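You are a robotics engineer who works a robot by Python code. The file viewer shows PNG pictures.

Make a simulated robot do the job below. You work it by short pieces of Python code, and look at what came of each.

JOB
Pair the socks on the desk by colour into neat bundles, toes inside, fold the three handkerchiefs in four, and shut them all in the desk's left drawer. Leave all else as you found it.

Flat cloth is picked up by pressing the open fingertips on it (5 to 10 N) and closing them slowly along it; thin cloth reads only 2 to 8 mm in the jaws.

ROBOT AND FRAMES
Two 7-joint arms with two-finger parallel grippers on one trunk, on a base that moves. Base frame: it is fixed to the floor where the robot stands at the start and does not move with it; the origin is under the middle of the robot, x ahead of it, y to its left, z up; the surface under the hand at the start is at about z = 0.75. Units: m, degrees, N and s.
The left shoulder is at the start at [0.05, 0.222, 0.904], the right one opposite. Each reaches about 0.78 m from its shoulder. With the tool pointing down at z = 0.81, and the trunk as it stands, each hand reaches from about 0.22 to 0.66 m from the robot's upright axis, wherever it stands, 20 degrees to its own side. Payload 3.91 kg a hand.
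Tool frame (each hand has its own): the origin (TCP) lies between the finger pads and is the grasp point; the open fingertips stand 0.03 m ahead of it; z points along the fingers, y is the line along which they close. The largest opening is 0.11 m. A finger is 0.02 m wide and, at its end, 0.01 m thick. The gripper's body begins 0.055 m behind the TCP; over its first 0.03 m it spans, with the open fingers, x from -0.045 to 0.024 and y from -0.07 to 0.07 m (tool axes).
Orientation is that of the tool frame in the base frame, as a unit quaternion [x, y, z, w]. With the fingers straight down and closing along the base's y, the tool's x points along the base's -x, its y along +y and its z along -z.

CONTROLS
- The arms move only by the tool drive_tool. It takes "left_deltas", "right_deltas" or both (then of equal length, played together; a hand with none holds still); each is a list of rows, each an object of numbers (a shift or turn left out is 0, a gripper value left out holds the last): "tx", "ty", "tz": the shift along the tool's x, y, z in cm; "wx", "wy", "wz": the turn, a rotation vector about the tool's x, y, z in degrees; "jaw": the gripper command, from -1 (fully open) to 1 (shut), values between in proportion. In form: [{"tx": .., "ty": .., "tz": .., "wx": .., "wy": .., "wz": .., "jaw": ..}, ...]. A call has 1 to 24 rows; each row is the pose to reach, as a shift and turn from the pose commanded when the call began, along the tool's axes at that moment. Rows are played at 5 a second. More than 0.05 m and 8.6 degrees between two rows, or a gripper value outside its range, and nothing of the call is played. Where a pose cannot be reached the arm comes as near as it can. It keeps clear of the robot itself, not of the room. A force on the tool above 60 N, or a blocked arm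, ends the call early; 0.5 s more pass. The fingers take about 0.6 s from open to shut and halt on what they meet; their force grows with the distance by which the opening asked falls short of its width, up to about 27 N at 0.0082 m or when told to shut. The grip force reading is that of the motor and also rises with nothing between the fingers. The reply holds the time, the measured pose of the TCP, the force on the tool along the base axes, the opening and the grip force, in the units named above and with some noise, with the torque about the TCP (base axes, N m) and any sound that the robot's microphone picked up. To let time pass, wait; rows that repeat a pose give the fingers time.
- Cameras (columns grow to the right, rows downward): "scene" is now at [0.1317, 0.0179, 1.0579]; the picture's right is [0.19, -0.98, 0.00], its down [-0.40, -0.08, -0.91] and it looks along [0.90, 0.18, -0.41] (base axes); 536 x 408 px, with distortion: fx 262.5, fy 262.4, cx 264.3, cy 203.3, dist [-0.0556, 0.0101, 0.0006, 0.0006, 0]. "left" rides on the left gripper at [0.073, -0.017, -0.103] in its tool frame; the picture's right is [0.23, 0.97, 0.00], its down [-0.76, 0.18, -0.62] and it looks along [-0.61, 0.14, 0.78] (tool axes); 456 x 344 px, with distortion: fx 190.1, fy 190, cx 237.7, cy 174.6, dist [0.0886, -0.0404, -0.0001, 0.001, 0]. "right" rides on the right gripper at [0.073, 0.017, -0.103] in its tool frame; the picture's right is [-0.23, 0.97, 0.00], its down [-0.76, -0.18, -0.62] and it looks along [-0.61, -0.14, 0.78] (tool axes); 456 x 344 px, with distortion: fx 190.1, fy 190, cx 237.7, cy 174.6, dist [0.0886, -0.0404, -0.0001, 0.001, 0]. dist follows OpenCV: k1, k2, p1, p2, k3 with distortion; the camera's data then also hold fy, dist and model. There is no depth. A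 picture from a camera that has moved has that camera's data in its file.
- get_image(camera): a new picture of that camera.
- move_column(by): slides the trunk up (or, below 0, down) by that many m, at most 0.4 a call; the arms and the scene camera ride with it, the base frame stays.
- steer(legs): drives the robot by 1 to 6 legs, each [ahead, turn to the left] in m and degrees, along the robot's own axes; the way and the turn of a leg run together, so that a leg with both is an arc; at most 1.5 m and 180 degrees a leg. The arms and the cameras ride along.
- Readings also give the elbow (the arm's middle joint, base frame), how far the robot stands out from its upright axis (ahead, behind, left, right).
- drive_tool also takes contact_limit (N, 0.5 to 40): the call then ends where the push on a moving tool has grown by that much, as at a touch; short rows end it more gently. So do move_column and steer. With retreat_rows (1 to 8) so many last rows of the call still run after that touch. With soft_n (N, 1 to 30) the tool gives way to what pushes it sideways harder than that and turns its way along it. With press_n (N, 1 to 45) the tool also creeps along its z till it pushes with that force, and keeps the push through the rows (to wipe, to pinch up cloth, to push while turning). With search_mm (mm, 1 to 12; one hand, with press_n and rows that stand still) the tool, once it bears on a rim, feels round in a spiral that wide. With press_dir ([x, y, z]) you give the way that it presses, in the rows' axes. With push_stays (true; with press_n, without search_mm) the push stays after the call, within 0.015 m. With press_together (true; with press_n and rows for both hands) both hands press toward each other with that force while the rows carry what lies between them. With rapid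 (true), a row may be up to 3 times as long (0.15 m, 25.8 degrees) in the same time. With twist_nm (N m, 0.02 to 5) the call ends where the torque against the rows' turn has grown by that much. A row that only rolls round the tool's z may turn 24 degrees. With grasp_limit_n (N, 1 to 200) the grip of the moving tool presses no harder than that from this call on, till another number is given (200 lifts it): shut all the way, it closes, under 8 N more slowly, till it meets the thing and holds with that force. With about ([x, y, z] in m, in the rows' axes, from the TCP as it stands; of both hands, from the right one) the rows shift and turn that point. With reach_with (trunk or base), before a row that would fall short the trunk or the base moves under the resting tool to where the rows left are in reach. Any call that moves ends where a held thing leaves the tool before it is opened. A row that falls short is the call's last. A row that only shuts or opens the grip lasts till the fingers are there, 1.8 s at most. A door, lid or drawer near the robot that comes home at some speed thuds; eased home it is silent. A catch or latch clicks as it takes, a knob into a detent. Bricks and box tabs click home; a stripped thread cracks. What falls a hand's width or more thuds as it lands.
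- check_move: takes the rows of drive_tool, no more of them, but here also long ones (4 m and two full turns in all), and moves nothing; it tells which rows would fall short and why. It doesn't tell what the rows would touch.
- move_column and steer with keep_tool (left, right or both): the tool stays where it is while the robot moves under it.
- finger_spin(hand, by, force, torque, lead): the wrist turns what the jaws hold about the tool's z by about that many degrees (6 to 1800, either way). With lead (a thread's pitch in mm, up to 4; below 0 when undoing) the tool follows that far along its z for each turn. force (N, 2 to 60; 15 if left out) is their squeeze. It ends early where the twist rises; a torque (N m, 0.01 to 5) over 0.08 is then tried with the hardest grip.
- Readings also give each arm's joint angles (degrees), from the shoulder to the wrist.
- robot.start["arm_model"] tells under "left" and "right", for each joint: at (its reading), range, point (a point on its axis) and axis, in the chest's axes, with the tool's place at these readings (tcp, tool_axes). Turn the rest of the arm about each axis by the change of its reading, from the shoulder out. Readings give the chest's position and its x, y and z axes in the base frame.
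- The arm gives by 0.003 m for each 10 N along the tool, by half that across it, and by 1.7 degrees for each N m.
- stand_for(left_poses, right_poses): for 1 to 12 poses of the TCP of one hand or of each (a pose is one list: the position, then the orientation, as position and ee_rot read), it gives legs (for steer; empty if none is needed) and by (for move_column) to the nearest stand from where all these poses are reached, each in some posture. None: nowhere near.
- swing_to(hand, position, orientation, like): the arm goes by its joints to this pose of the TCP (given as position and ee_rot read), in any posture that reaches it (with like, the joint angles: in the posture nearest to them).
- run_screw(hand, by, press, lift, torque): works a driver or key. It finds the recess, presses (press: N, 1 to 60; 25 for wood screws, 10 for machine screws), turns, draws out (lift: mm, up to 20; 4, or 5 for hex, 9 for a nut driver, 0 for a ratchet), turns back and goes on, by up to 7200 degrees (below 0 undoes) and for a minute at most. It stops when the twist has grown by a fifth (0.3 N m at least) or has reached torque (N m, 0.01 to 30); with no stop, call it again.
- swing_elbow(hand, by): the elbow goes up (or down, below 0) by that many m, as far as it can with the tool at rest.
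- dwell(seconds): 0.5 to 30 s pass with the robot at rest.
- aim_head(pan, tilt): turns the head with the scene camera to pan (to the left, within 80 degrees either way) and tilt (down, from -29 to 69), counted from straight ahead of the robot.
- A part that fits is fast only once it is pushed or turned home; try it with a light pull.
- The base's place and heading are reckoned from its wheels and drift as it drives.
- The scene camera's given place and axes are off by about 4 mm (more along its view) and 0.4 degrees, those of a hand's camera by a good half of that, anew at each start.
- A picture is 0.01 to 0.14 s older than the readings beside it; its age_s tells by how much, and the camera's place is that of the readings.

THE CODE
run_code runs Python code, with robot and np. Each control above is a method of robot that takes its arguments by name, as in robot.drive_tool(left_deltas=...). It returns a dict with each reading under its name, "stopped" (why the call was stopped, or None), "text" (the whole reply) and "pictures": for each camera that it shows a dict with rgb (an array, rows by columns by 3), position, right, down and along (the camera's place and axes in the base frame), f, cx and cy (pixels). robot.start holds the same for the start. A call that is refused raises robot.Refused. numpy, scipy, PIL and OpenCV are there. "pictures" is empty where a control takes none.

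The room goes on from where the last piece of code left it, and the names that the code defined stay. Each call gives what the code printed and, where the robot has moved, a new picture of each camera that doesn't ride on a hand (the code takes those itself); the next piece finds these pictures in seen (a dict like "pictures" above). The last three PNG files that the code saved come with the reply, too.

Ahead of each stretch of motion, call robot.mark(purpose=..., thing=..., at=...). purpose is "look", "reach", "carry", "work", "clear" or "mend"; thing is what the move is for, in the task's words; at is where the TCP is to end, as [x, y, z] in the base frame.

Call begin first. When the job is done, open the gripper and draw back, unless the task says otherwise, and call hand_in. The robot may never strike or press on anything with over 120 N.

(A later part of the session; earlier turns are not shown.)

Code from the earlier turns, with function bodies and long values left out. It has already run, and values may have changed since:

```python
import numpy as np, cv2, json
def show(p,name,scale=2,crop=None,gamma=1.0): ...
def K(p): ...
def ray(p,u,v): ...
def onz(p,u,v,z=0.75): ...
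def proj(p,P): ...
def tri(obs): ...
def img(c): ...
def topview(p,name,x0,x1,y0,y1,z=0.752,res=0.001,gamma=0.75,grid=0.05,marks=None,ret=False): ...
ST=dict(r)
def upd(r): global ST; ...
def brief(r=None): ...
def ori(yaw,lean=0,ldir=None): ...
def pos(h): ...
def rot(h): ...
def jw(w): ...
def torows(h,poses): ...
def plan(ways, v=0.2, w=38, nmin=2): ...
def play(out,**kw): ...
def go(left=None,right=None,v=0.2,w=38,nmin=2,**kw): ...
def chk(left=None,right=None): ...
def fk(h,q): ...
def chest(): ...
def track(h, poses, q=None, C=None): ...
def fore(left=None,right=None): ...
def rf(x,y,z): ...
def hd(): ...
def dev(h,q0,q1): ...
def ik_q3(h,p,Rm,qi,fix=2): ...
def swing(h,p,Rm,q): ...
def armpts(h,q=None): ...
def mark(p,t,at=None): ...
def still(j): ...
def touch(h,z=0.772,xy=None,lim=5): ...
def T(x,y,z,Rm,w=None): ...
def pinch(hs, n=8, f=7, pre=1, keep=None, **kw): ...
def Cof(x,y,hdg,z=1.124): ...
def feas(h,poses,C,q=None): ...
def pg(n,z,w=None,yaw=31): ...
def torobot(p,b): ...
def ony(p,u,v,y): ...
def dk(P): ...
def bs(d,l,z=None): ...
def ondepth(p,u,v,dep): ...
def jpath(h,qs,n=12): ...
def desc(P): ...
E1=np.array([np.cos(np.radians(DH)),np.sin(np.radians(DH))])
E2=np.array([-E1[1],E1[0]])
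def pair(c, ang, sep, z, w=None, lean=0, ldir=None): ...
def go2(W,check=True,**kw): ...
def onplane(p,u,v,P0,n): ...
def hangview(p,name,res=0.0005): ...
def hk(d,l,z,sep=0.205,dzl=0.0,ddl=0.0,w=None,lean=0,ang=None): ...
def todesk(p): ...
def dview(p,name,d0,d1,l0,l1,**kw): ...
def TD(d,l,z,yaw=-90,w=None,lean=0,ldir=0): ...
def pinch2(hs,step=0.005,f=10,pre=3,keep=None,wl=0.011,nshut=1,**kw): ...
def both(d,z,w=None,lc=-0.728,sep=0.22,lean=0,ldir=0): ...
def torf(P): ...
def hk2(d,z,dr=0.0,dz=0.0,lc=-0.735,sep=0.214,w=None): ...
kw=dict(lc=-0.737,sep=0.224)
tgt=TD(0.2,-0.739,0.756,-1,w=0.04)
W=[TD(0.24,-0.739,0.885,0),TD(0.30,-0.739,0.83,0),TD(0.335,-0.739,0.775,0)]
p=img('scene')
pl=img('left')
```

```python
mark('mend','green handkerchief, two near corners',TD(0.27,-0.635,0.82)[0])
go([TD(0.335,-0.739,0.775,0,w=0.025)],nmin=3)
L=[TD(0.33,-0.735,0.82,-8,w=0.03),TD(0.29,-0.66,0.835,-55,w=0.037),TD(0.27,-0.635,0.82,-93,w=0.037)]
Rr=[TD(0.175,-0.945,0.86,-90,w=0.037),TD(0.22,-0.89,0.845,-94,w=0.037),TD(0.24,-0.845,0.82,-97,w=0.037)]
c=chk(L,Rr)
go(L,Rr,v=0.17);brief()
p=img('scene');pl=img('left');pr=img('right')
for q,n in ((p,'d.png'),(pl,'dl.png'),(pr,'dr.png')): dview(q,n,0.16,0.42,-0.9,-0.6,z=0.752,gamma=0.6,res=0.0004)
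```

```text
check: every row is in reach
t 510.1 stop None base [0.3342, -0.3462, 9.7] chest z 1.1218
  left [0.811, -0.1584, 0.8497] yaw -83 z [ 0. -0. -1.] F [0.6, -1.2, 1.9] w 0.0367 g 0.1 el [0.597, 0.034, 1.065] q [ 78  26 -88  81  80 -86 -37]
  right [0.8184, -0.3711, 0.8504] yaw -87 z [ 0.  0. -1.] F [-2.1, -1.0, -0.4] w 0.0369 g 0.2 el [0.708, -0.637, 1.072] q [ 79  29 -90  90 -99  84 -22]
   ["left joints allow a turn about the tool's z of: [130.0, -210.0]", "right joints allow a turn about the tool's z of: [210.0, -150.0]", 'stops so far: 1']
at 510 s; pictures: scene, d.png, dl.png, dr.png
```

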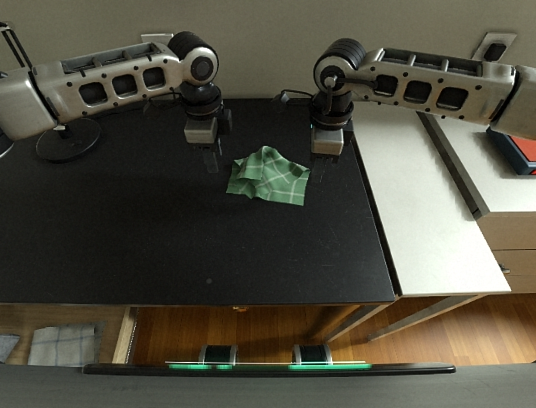

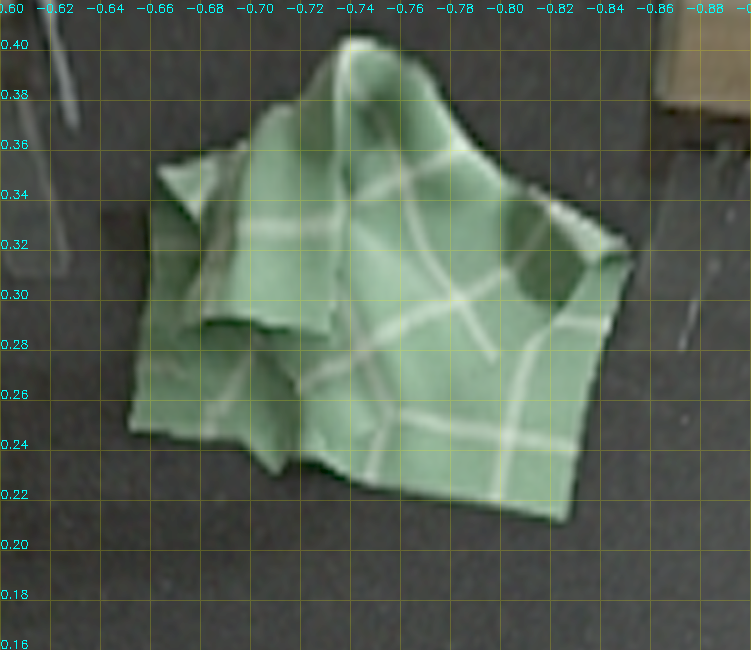

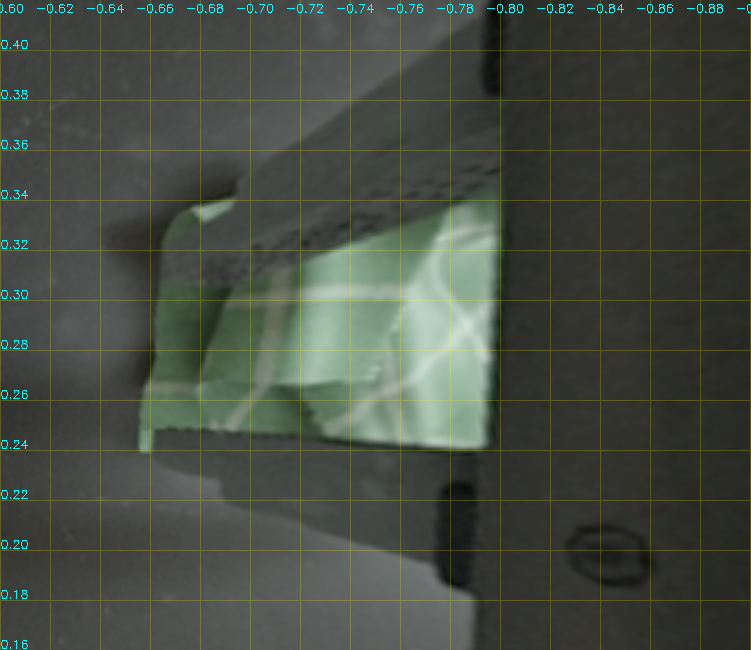

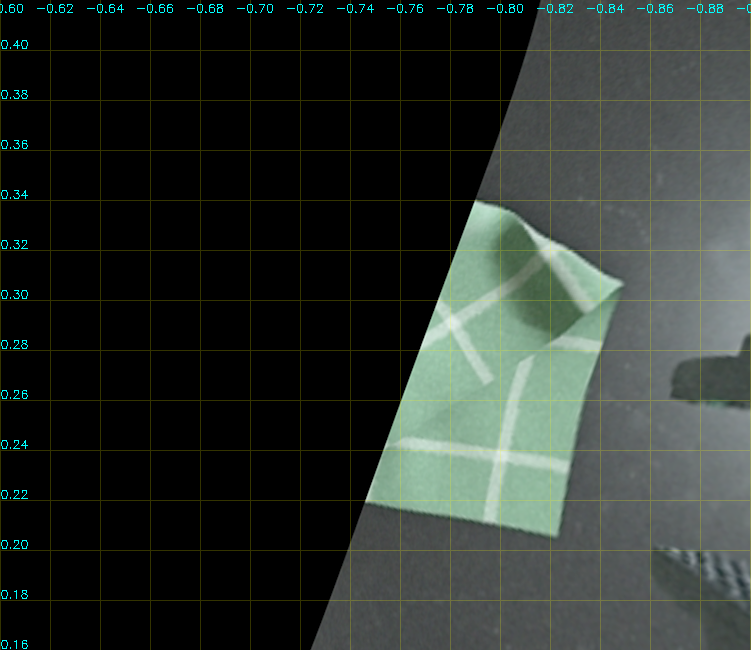

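```python
W=[(TD(0.27,-0.656,0.78,-94,w=0.037),TD(0.237,-0.82,0.78,-99,w=0.037)),(TD(0.27,-0.661,0.755,-94,w=0.037),TD(0.237,-0.816,0.755,-99,w=0.037))]
mark('mend','green handkerchief, two near corners',W[-1][0][0])
go2(W,v=0.1)
pinch2(['left','right'],nshut=2);brief()
show(img('left'),'l0.png',1.5,gamma=0.7)
if min(ST['left_grip_width'],ST['right_grip_width'])>0.0015:
    W=[(TD(0.268,-0.642,0.80,-93),TD(0.243,-0.83,0.80,-96)),both(0.29,0.89,lc=-0.737,sep=0.215),both(0.335,0.995,lc=-0.737,sep=0.224)]
    mark('mend','green handkerchief, shaken out by two corners',W[-1][0][0])
    go2(W,v=0.14);brief()
p=img('scene');show(p,'s.png',2,gamma=0.7);hangview(p,'h.png')
```

```text
check: every row is in reach
t 519.6 stop None base [0.3342, -0.3462, 9.7] chest z 1.1218
  left [0.8168, -0.1847, 0.7814] yaw -84 z [ 0.  0. -1.] F [-0.9, -0.1, 8.4] w 0.0036 g 4.3 el [0.605, 0.001, 1.029] q [ 71  19 -90  72  75 -79 -39]
  right [0.81, -0.3423, 0.7803] yaw -89 z [ 0.  0. -1.] F [-2.8, 0.4, 11.2] w 0.0019 g 27.3 el [0.706, -0.603, 1.036] q [  73   22  -94   82 -105   78  -18]
   ["left joints allow a turn about the tool's z of: [130.0, -260.0]", "right joints allow a turn about the tool's z of: [220.0, -150.0]", 'stops so far: 1']
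check: every row is in reach
t 522.3 stop None base [0.3342, -0.3462, 9.7] chest z 1.1214
  left [0.8749, -0.1381, 1.02] yaw -80 z [-0.01  0.   -1.  ] F [-0.4, -0.2, -0.5] w 0.0019 g 26.9 el [0.625, -0.011, 1.148] q [  94   16  -79   56   87 -103  -49]
  right [0.9127, -0.3586, 1.0205] yaw -80 z [-0. -0. -1.] F [-2.5, 1.2, -0.4] w 0.0019 g 27.0 el [0.72, -0.5661, 1.157] q [ 97  15 -83  56 -89 101 -48]
   ["left joints allow a turn about the tool's z of: [120.0, -220.0]", "right joints allow a turn about the tool's z of: [220.0, -120.0]", 'stops so far: 1']
at 522 s; pictures: scene, l0.png, s.png, h.png
```

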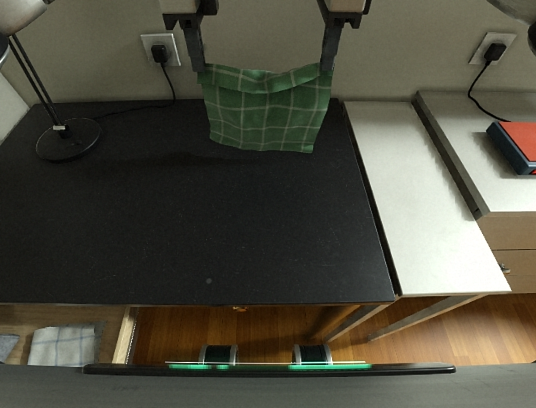

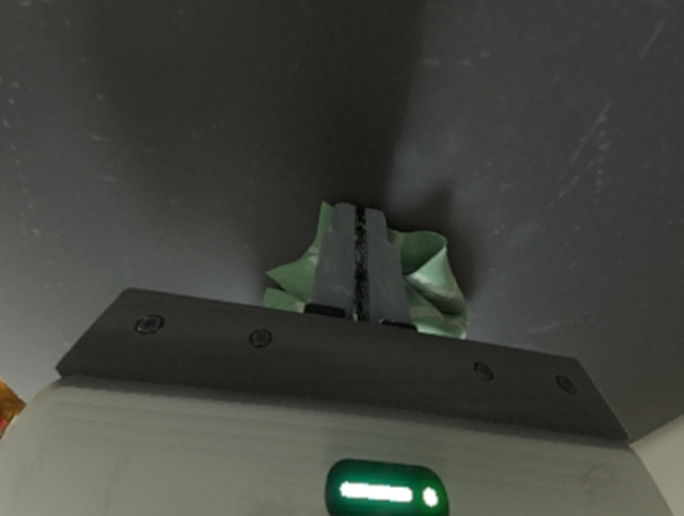

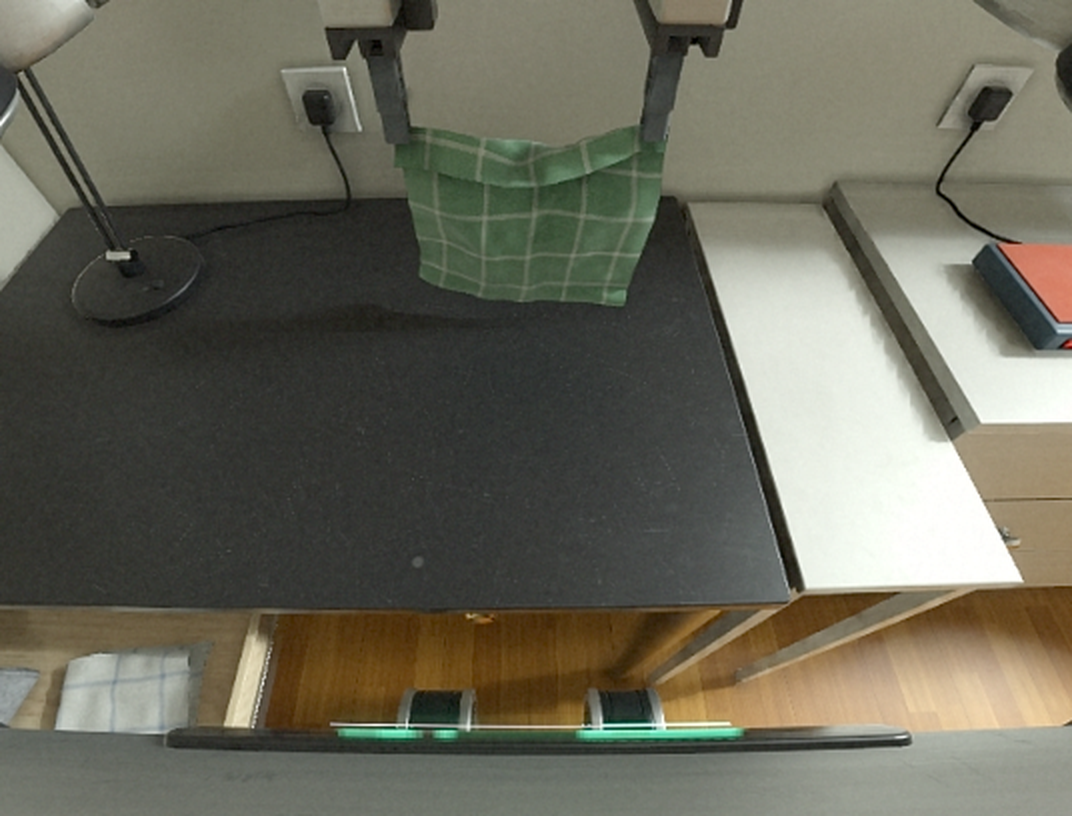

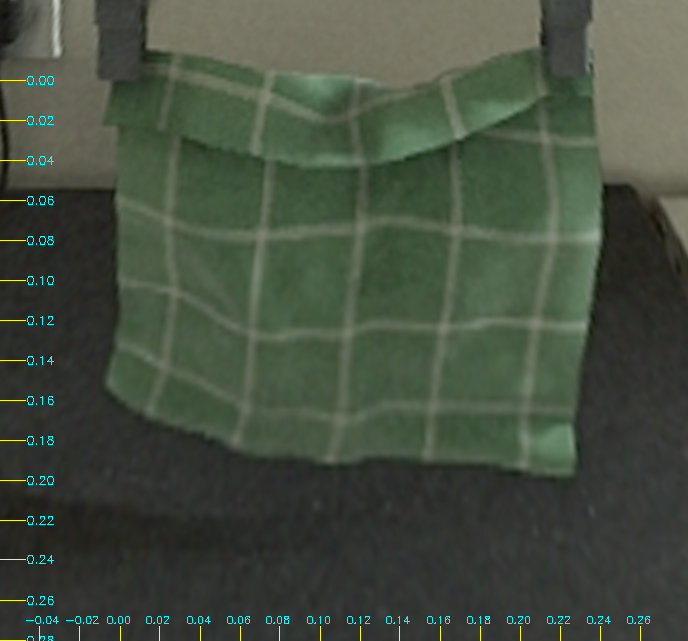

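```python
kw=dict(lc=-0.737,sep=0.224)
W=[both(0.345,0.975,**kw),both(0.333,0.957,**kw),both(0.297,0.938,**kw),both(0.253,0.90,**kw),both(0.195,0.847,**kw),both(0.14,0.795,**kw),(TD(0.103,-0.625,0.759),TD(0.097,-0.849,0.759))]
mark('mend','green handkerchief, laid flat on the desk',W[-1][0][0])
go2(W,v=0.13)
go2([(TD(0.101,-0.625,0.759,w=0.03),TD(0.095,-0.849,0.759,w=0.03))],check=False,nmin=3)
W=[(TD(0.085,-0.625,0.76,w=0.03),TD(0.08,-0.849,0.76,w=0.03)),(TD(0.083,-0.618,0.795,w=0.034),TD(0.078,-0.855,0.795,w=0.034)),(TD(0.16,-0.605,0.82,w=0.037),TD(0.16,-0.872,0.82,w=0.037))]
go2(W,v=0.13);brief()
p=img('scene');pl=img('left');pr=img('right');dview(p,'d.png',0.02,0.4,-0.92,-0.55,gamma=0.6)
dview(pl,'dl.png',0.02,0.4,-0.92,-0.55,gamma=0.6);dview(pr,'dr.png',0.02,0.4,-0.92,-0.55,gamma=0.6)
```

```text
check: every row is in reach
check: every row is in reach
t 528.3 stop None base [0.3342, -0.3462, 9.7] chest z 1.1212
  left [0.6976, -0.1481, 0.8512] yaw -80 z [-0.01 -0.01 -1.  ] F [-1.9, -0.8, 0.5] w 0.0369 g 0.1 el [0.543, 0.096, 1.057] q [ 74  41 -87 112  77 -88 -19]
  right [0.7432, -0.4115, 0.8506] yaw -80 z [ 0.    0.01 -1.  ] F [-1.6, 0.8, 0.0] w 0.037 g 0.1 el [0.685, -0.694, 1.071] q [  78   40  -92  112 -102   84  -18]
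   ["left joints allow a turn about the tool's z of: [150.0, -200.0]", "right joints allow a turn about the tool's z of: [190.0, -150.0]", 'stops so far: 1']
at 528 s; pictures: scene, d.png, dl.png, dr.png
```

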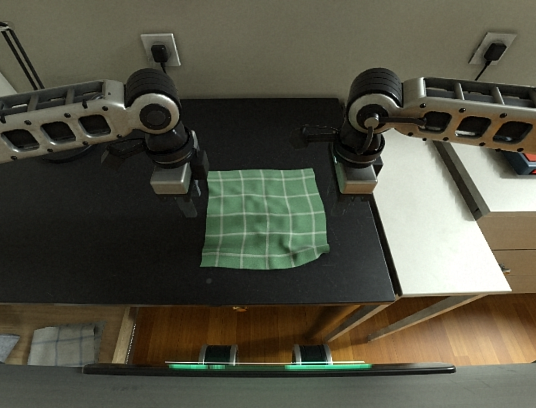

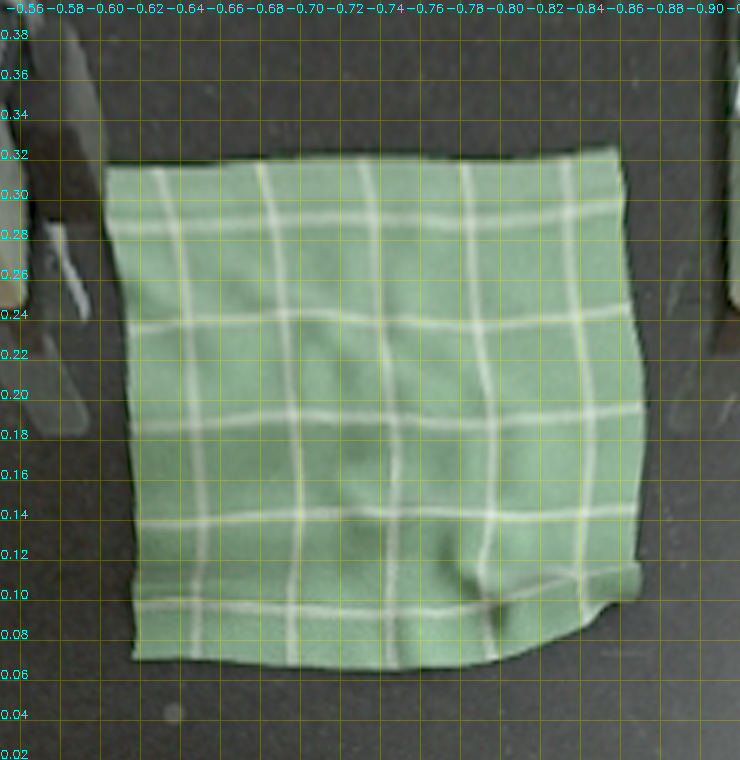

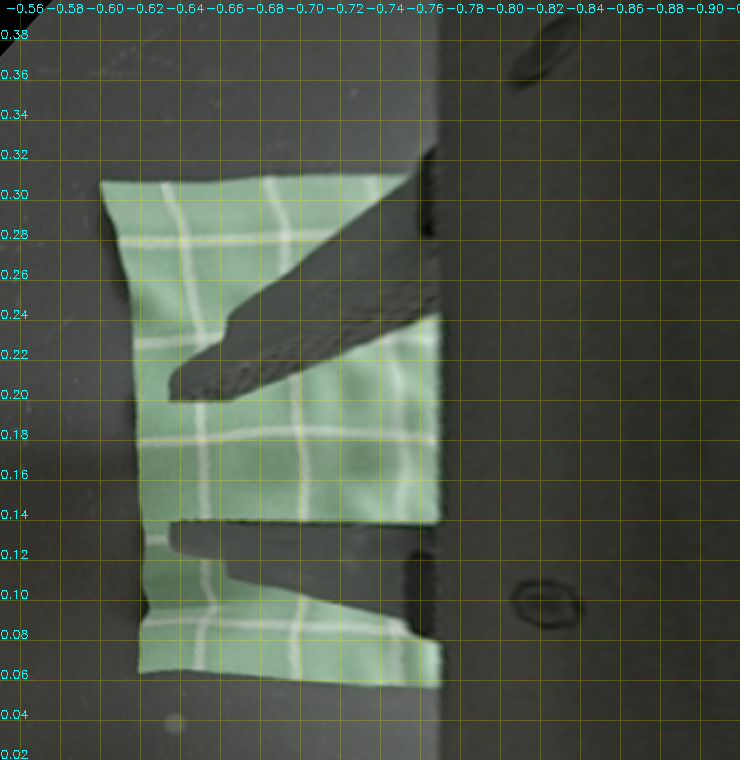

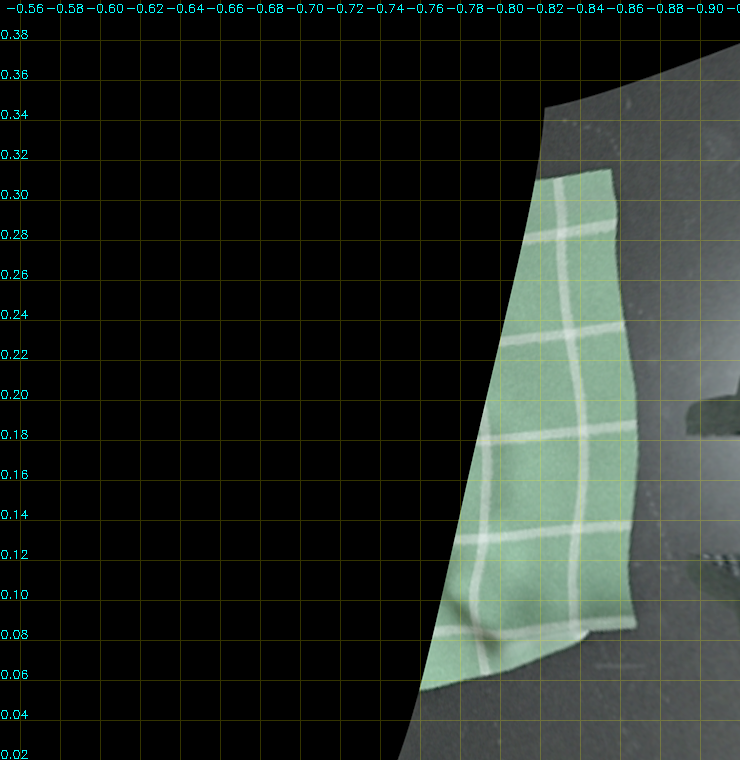

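```python
W=[(TD(0.18,-0.627,0.78,-88,w=0.037),TD(0.187,-0.857,0.78,-87,w=0.037)),(TD(0.18,-0.63,0.755,-88,w=0.037),TD(0.187,-0.855,0.755,-87,w=0.037))]
mark('reach','green handkerchief, both ends of its middle line',W[-1][0][0])
go2(W,v=0.1)
kw=dict(lc=-0.74,sep=0.224)
W=[(TD(0.19,-0.629,0.82,-89),TD(0.194,-0.853,0.82,-89)),both(0.2,0.895,**kw)]
mark('work','fold the green handkerchief in half',W[-1][0][0])
pinch2(['left','right'],nshut=2);brief()
show(img('left'),'l.png',1.5,gamma=0.7)
if min(ST['left_grip_width'],ST['right_grip_width'])>0.0015:
    go2(W,v=0.12);brief()
p=img('scene');hangview(p,'h.png');show(img('right'),'r.png',1.5,gamma=0.7)
```

```text
check: every row is in reach
t 542.1 stop None base [0.3342, -0.3462, 9.7] chest z 1.1211
  left [0.7219, -0.1692, 0.7813] yaw -78 z [ 0.01 -0.   -1.  ] F [-1.3, -0.6, 11.7] w 0.0022 g 4.6 el [0.561, 0.065, 1.025] q [ 68  33 -91 101  69 -80 -19]
  right [0.7677, -0.3891, 0.7804] yaw -77 z [ 0.01  0.   -1.  ] F [0.3, 2.0, 9.0] w 0.0022 g 6.3 el [0.692, -0.66, 1.037] q [  72   33  -95   99 -108   78  -25]
   ["left joints allow a turn about the tool's z of: [150.0, -220.0]", "right joints allow a turn about the tool's z of: [230.0, -150.0]", 'stops so far: 1']
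check: every row is in reach
t 544.2 stop None base [0.3342, -0.3462, 9.7] chest z 1.1222
  left [0.7421, -0.1636, 0.9208] yaw -80 z [-0.  0. -1.] F [-0.4, -0.6, -0.5] w 0.0022 g 5.7 el [0.575, 0.07, 1.09] q [ 82  34 -82 103  84 -95 -22]
  right [0.7809, -0.3846, 0.9214] yaw -80 z [-0. -0. -1.] F [1.1, -0.8, 0.4] w 0.0022 g 6.2 el [0.703, -0.662, 1.1] q [ 85  34 -86 102 -94  93 -21]
   ["left joints allow a turn about the tool's z of: [150.0, -200.0]", "right joints allow a turn about the tool's z of: [190.0, -150.0]", 'stops so far: 1']
at 545 s; pictures: scene, l.png, h.png, r.png
```

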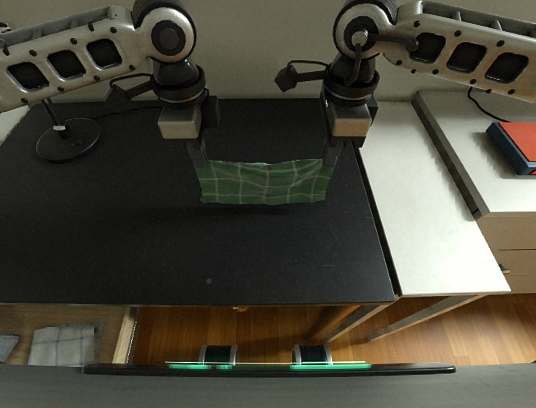

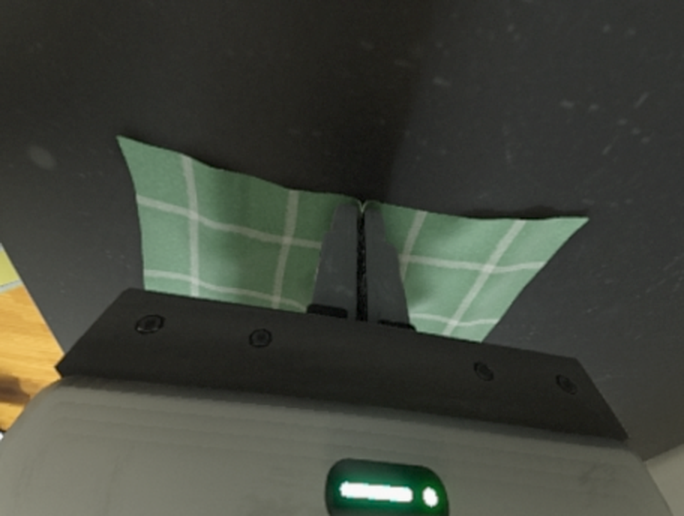

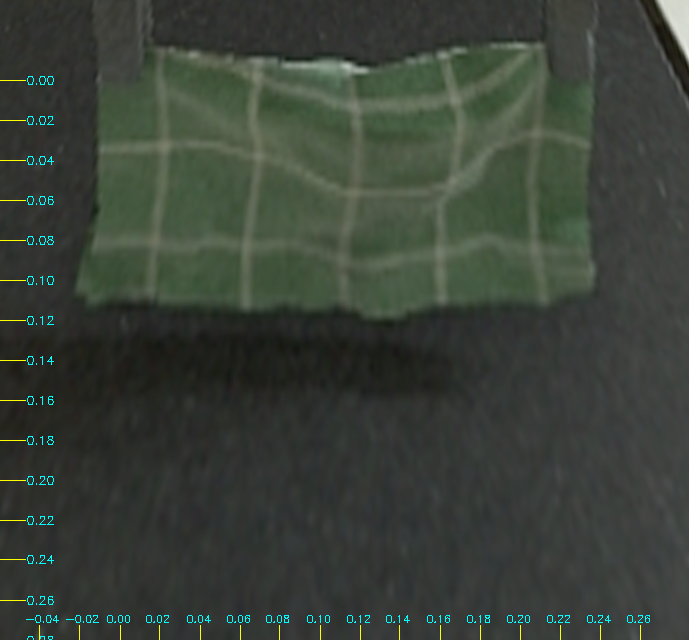

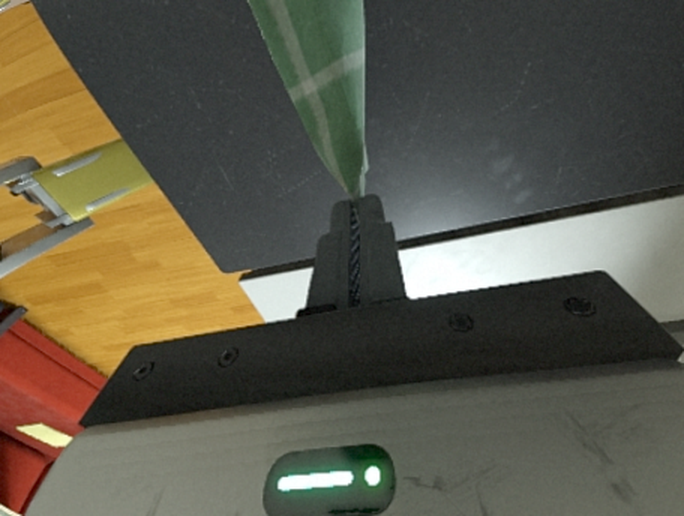

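```python
kw=dict(lc=-0.74,sep=0.226)
W=[both(0.245,0.888,**kw),both(0.246,0.87,**kw),both(0.224,0.85,**kw),both(0.194,0.82,**kw),both(0.16,0.786,**kw),both(0.128,0.758,**kw)]
mark('work','fold the green handkerchief in half',W[-1][0][0])
go2(W,v=0.1)
mark('clear','green handkerchief',TD(0.12,-0.6,0.845)[0])
go2([both(0.126,0.758,w=0.026,**kw)],check=False,nmin=3)
W=[both(0.09,0.758,w=0.026,**kw),(TD(0.086,-0.625,0.79,-88,w=0.03),TD(0.086,-0.855,0.79,-90,w=0.03)),(TD(0.12,-0.60,0.845,-55,w=0.048),TD(0.15,-0.95,0.86,-90,w=0.036))]
go2(W,v=0.15);brief()
p=img('scene');pl=img('left');dview(p,'d.png',0.04,0.3,-0.92,-0.55,gamma=0.6);dview(pl,'dl.png',0.04,0.3,-0.92,-0.55,gamma=0.6)
```

```text
check: every row is in reach
check: every row is in reach
t 550.6 stop None base [0.3342, -0.3462, 9.7] chest z 1.1218
  left [0.6571, -0.1506, 0.8751] yaw -45 z [ 0. -0. -1.] F [-0.9, -0.7, 0.6] w 0.0464 g 0.0 el [0.529, 0.108, 1.057] q [ 72  45 -82 123  77 -93  22]
  right [0.7467, -0.4906, 0.8904] yaw -80 z [ 0.  0. -1.] F [-2.1, 0.4, 0.5] w 0.0358 g 0.0 el [0.643, -0.76, 1.093] q [ 81  56 -88 119 -97  88 -27]
   ["left joints allow a turn about the tool's z of: [190.0, -150.0]", "right joints allow a turn about the tool's z of: [200.0, -140.0]", 'stops so far: 1']
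at 551 s; pictures: scene, d.png, dl.png
```

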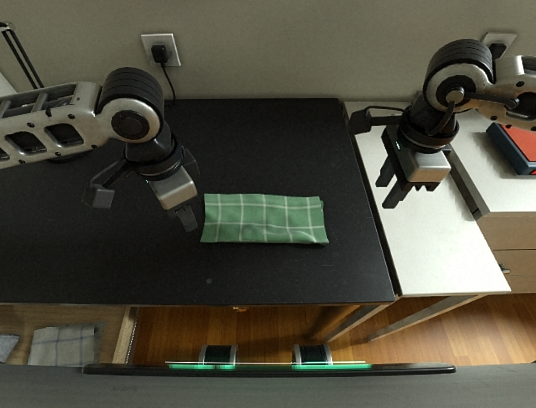

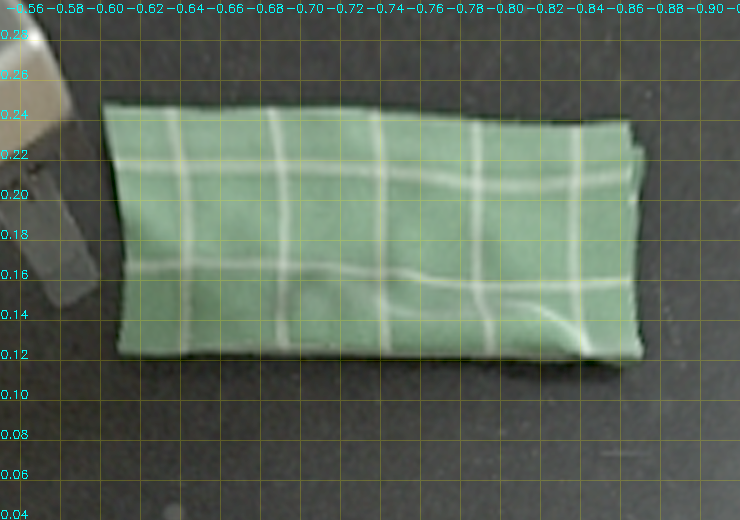

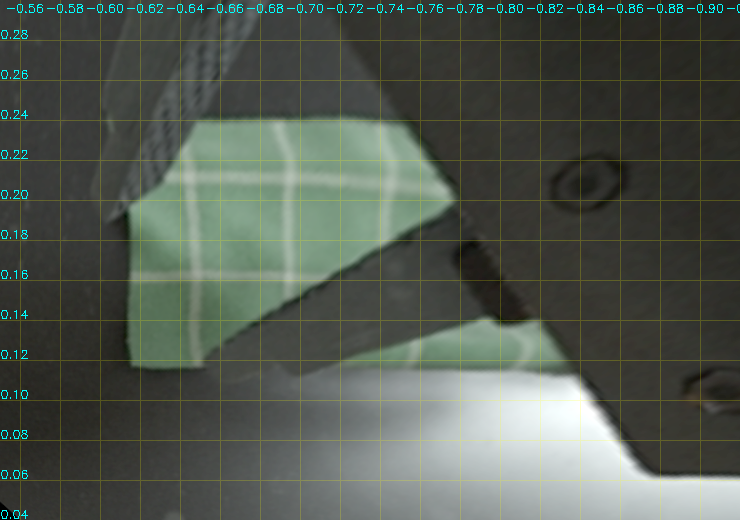

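```python
tgt=TD(0.171,-0.742,0.756,0,w=0.052)
mark('reach','green handkerchief, middle of the folded strip',tgt[0])
go([TD(0.165,-0.718,0.812,-8,w=0.052),TD(0.171,-0.742,0.775,0,w=0.052),tgt])
mark('work','fold the green handkerchief in four',TD(0.171,-0.742,0.89,0)[0])
pinch2('left',nshut=3);brief()
show(img('left'),'l0.png',1.5,gamma=0.7)
if ST['left_grip_width']>0.0025:
    go([TD(0.171,-0.742,0.785,0)],v=0.06);brief()
show(img('left'),'l.png',1.5,gamma=0.7); show(img('scene'),'s.png',4,crop=(170,130,370,280),gamma=0.6)
```

```text
t 556.2 stop None base [0.3342, -0.3462, 9.7] chest z 1.1218
  left [0.7331, -0.2812, 0.7815] yaw 10 z [ 0.01 -0.   -1.  ] F [-2.2, 0.0, 10.9] w 0.0084 g 27.3 el [0.6, -0.026, 0.991] q [ 63  14 -86  90  64 -88  76]
  right [0.7466, -0.4902, 0.8905] yaw -80 z [ 0. -0. -1.] F [-2.1, 0.6, 0.2] w 0.0358 g 0.3 el [0.643, -0.7589, 1.093] q [ 81  56 -88 119 -97  88 -27]
   ["left joints allow a turn about the tool's z of: [250.0, -130.0]", 'stops so far: 1']
t 557.4 stop None base [0.3342, -0.3462, 9.7] chest z 1.1218
  left [0.7322, -0.2805, 0.811] yaw 10 z [-0.01  0.01 -1.  ] F [0.0, -1.3, -0.5] w 0.0079 g 25.9 el [0.605, -0.024, 1.003] q [ 66  14 -84  92  67 -92  77]
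  right [0.747, -0.4902, 0.8905] yaw -80 z [ 0. -0. -1.] F [-2.0, 0.8, 0.5] w 0.0358 g 0.1 el [0.643, -0.7589, 1.093] q [ 81  56 -88 119 -97  88 -27]
   ["left joints allow a turn about the tool's z of: [250.0, -110.0]", 'stops so far: 1']
at 557 s; pictures: scene, l0.png, l.png, s.png
```

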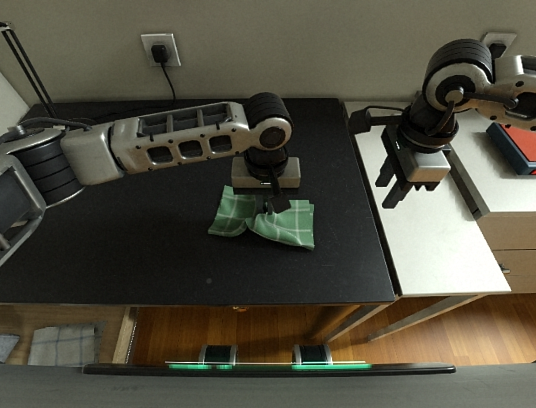

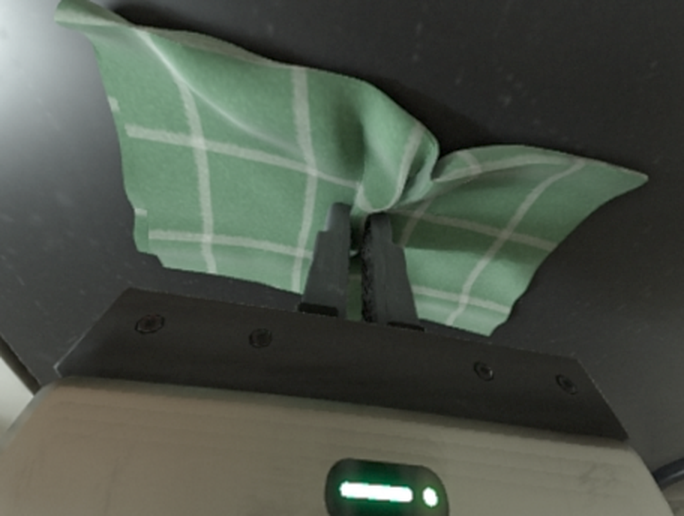

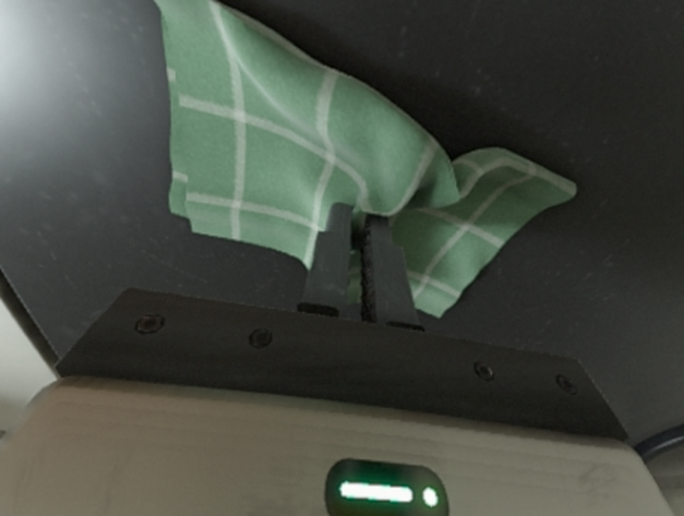

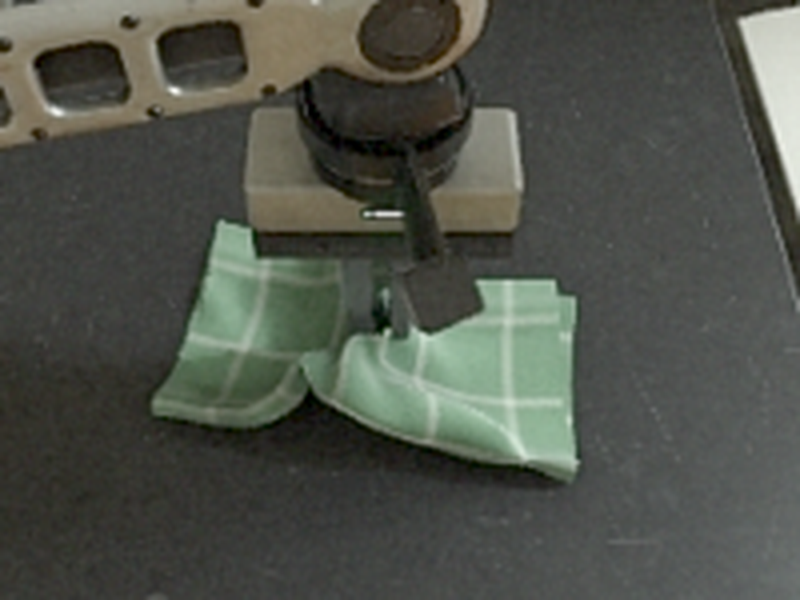

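```python
go([TD(0.171,-0.742,0.89,0)],v=0.1);brief()
show(img('left'),'l.png',2,gamma=0.7); show(img('scene'),'s.png',5,crop=(200,110,340,260),gamma=0.6)
```

```text
t 559.2 stop None base [0.3342, -0.3462, 9.7] chest z 1.1212
  left [0.7319, -0.281, 0.9198] yaw 10 z [-0. -0. -1.] F [-0.1, 0.8, -1.2] w 0.0079 g 27.2 el [0.622, -0.019, 1.058] q [  77   14  -77   98   79 -101   82]
  right [0.7469, -0.4902, 0.8901] yaw -80 z [ 0. -0. -1.] F [-2.0, 0.7, 0.6] w 0.0358 g 0.1 el [0.643, -0.7589, 1.093] q [ 81  56 -88 119 -97  88 -27]
   ["left joints allow a turn about the tool's z of: [250.0, -90.0]", 'stops so far: 1']
at 559 s; pictures: scene, l.png, s.png
```

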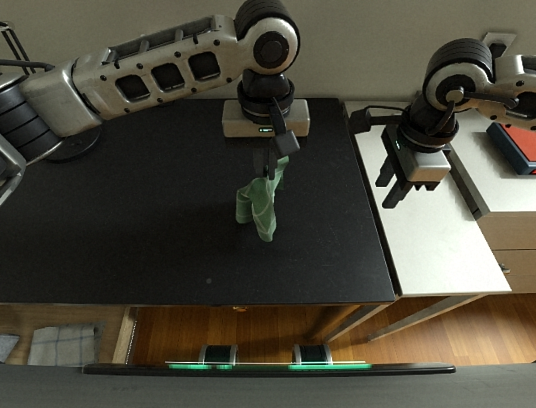

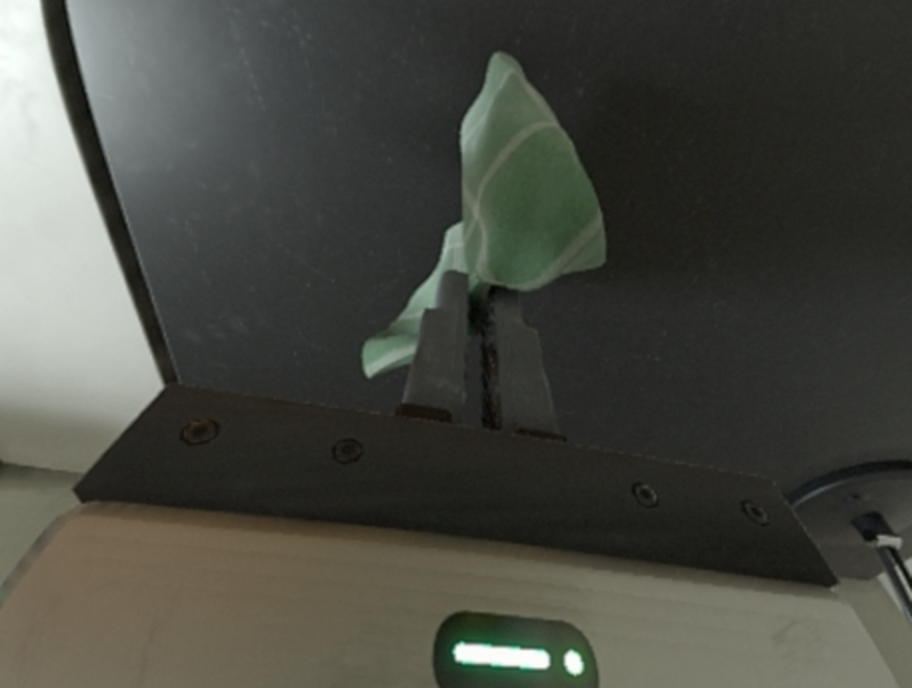

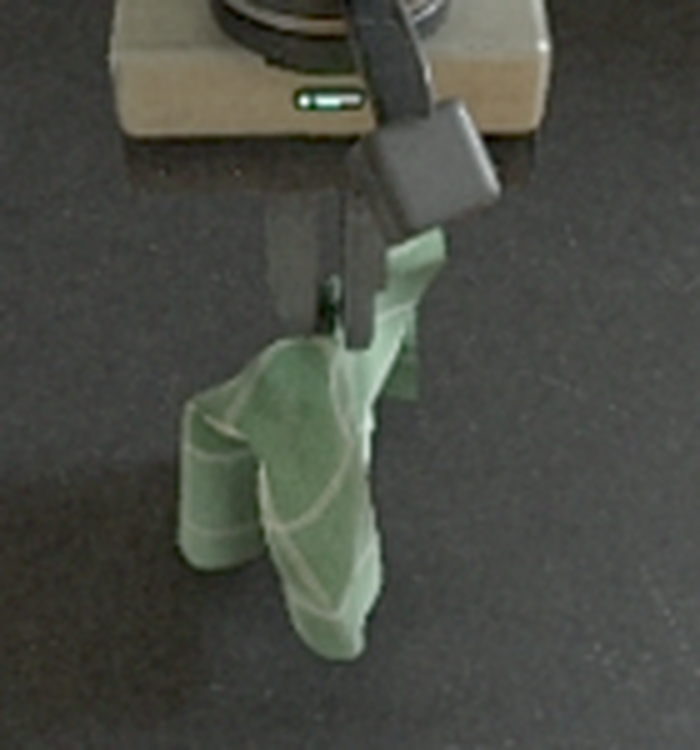

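```python
p=img('scene');pl=img('left');tip=pos('left')+[0,0,-0.03]
def rel(X): d=X-tip; return np.round([d[:2]@E1,d[:2]@E2,d[2]],3)
for n,a,b in [('crease near',(238,191),(302,127)),('R half near corner',(269,241),(250,27.5)),('crease far',(288,157),(184,186)),('ridge',(260,178),(255,144))]:
    X=tri([(p,*a),(pl,*b)]);print(n,rel(X[0]),X[1])
for z in (0.78,0.79,0.80): print(z,rel(onz(p,241,223.6,z)),rel(onz(p,282,189.6,z)))
show(pl,'l.png',6,crop=(170,15,315,205),gamma=0.7); show(p,'s.png',10,crop=(228,145,300,248),gamma=0.6)
```

```text
crease near [-0.023  0.044 -0.003] [array([0.1, 0.1]), array([0.2, 0.2])]
R half near corner [-0.068 -0.006 -0.094] [array([-0.7, -0.1]), array([-1.3, -0.7])]
crease far [ 0.15  -0.054 -0.098] [array([-0.2,  0.2]), array([-0.4,  0.3])]
ridge [-0.013  0.009  0.019] [array([-0.3, -0.2]), array([-0.6, -0.7])]
0.78 [-0.022  0.047 -0.11 ] [ 0.064 -0.037 -0.11 ]
0.79 [-0.028  0.046 -0.1  ] [ 0.056 -0.037 -0.1  ]
0.8 [-0.034  0.045 -0.09 ] [ 0.048 -0.036 -0.09 ]
at 560 s; pictures: l.png, s.png
```

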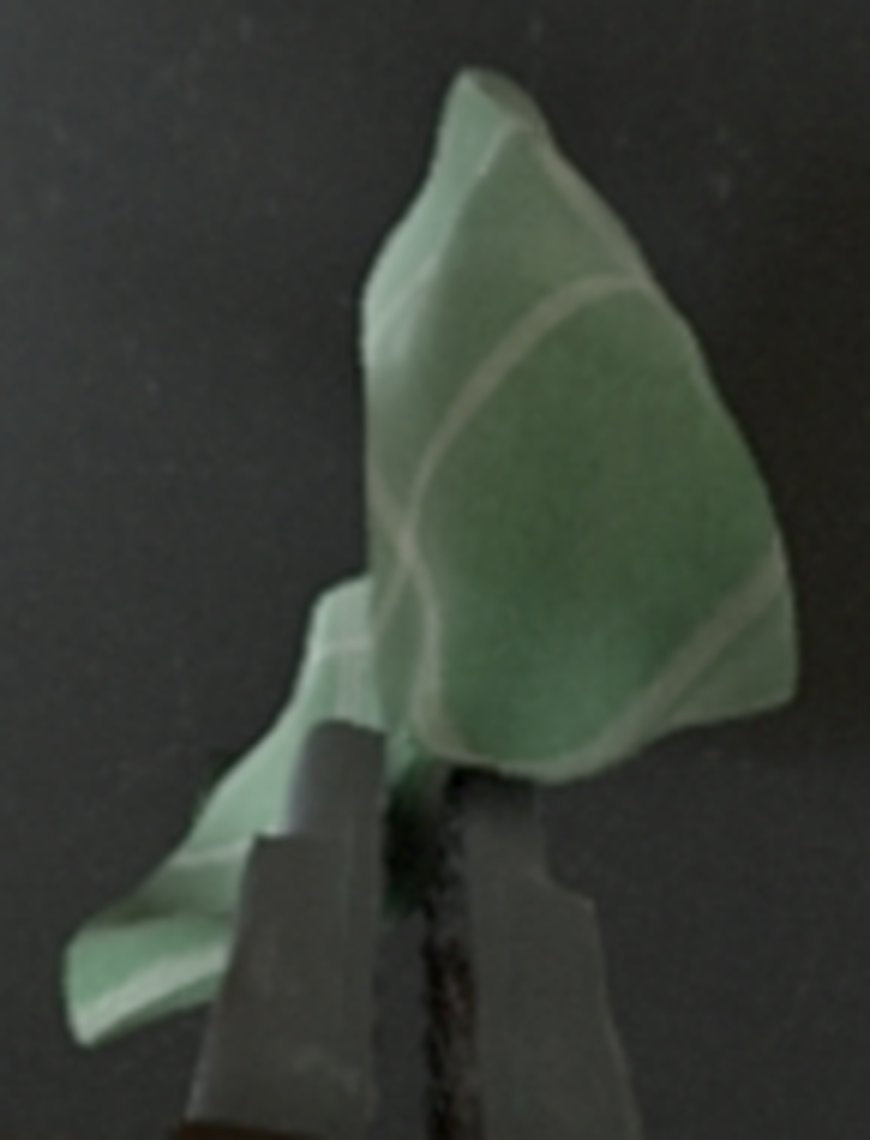

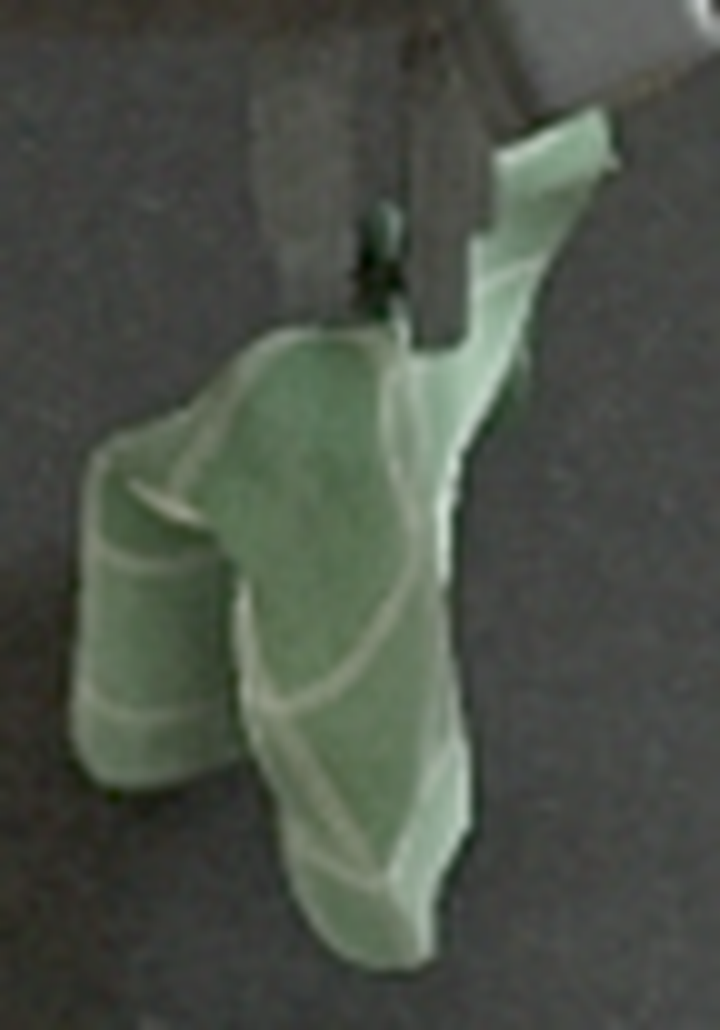

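```python
W=[TD(0.171,-0.80,0.882,14),TD(0.171,-0.80,0.862,20),TD(0.171,-0.765,0.845,20),TD(0.171,-0.725,0.818,20),TD(0.171,-0.685,0.786,20),TD(0.171,-0.645,0.762,20)]
c=chk(W)
if 'short' not in c['text']:
    mark('work','lay the green handkerchief down in four',W[-1][0])
    go(W,v=0.1);brief()
p=img('scene');pl=img('left');dview(p,'d.png',0.06,0.3,-0.84,-0.56,gamma=0.6,res=0.0004);show(pl,'l.png',2,gamma=0.7)
```

```text
check: every row is in reach
t 563.8 stop None base [0.3342, -0.3462, 9.7] chest z 1.122
  left [0.7164, -0.1849, 0.792] yaw 30 z [ 0.01 -0.   -1.  ] F [-0.1, -1.5, 2.0] w 0.0061 g 22.2 el [0.557, 0.056, 1.003] q [ 63  32 -83 102  66 -87  90]
  right [0.7469, -0.4902, 0.8903] yaw -80 z [ 0. -0. -1.] F [-1.8, 1.0, 0.7] w 0.0358 g 0.1 el [0.643, -0.7589, 1.093] q [ 81  56 -88 119 -97  88 -27]
   ["left joints allow a turn about the tool's z of: [270.0, -100.0]", 'stops so far: 1']
at 564 s; pictures: scene, d.png, l.png
```

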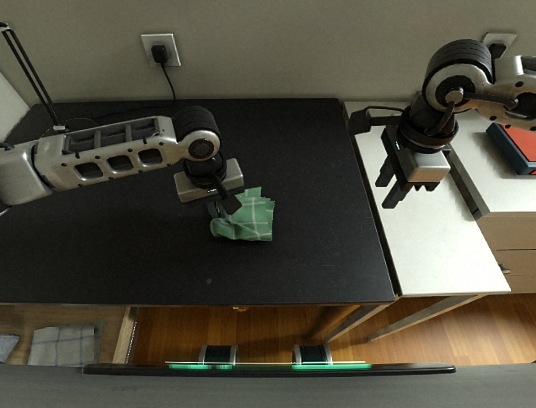

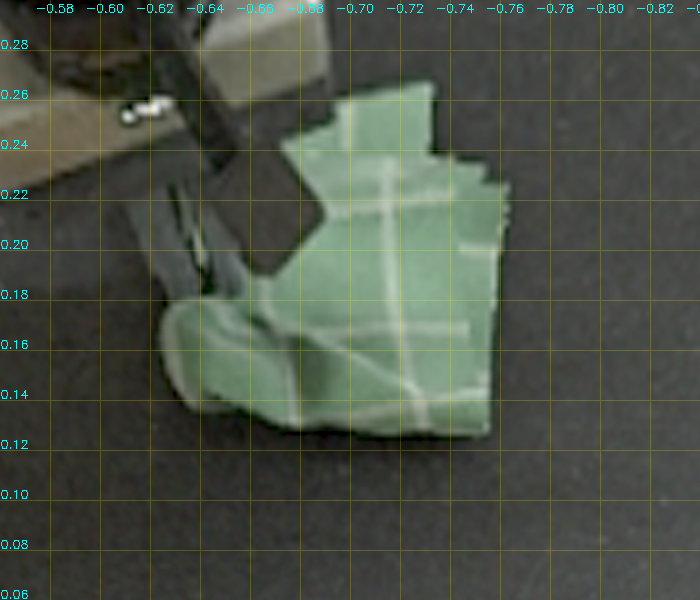

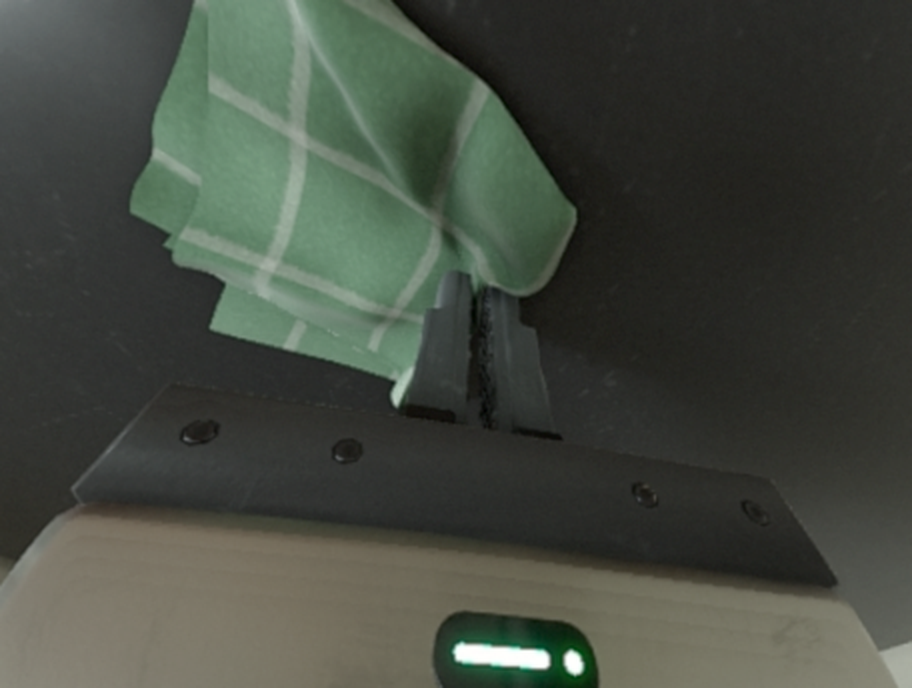

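```python
mark('work','smooth the green handkerchief',TD(0.171,-0.60,0.76,10)[0])
go([TD(0.171,-0.643,0.76,20,w=0.03)],nmin=3)
go([TD(0.171,-0.595,0.759,8,w=0.03),TD(0.171,-0.585,0.79,3,w=0.034),TD(0.171,-0.56,0.84,0,w=0.036)],v=0.1);brief()
p=img('scene');pl=img('left');dview(p,'d.png',0.06,0.3,-0.84,-0.56,gamma=0.6,res=0.0004);dview(pl,'dl.png',0.06,0.3,-0.84,-0.56,gamma=0.6,res=0.0004);show(pl,'l.png',2,gamma=0.7)
```

```text
t 566.5 stop None base [0.3342, -0.3462, 9.7] chest z 1.1216
  left [0.701, -0.1018, 0.8704] yaw 10 z [-0. -0. -1.] F [-0.3, -0.9, -0.1] w 0.0362 g 0.1 el [0.515, 0.118, 1.056] q [ 71  48 -79 112  78 -92  63]
  right [0.747, -0.4902, 0.8903] yaw -80 z [ 0. -0. -1.] F [-1.9, 1.1, 1.0] w 0.0358 g 0.1 el [0.643, -0.7589, 1.093] q [ 81  56 -88 119 -97  88 -27]
   ["left joints allow a turn about the tool's z of: [230.0, -110.0]", 'stops so far: 1']
at 567 s; pictures: scene, d.png, dl.png, l.png
```

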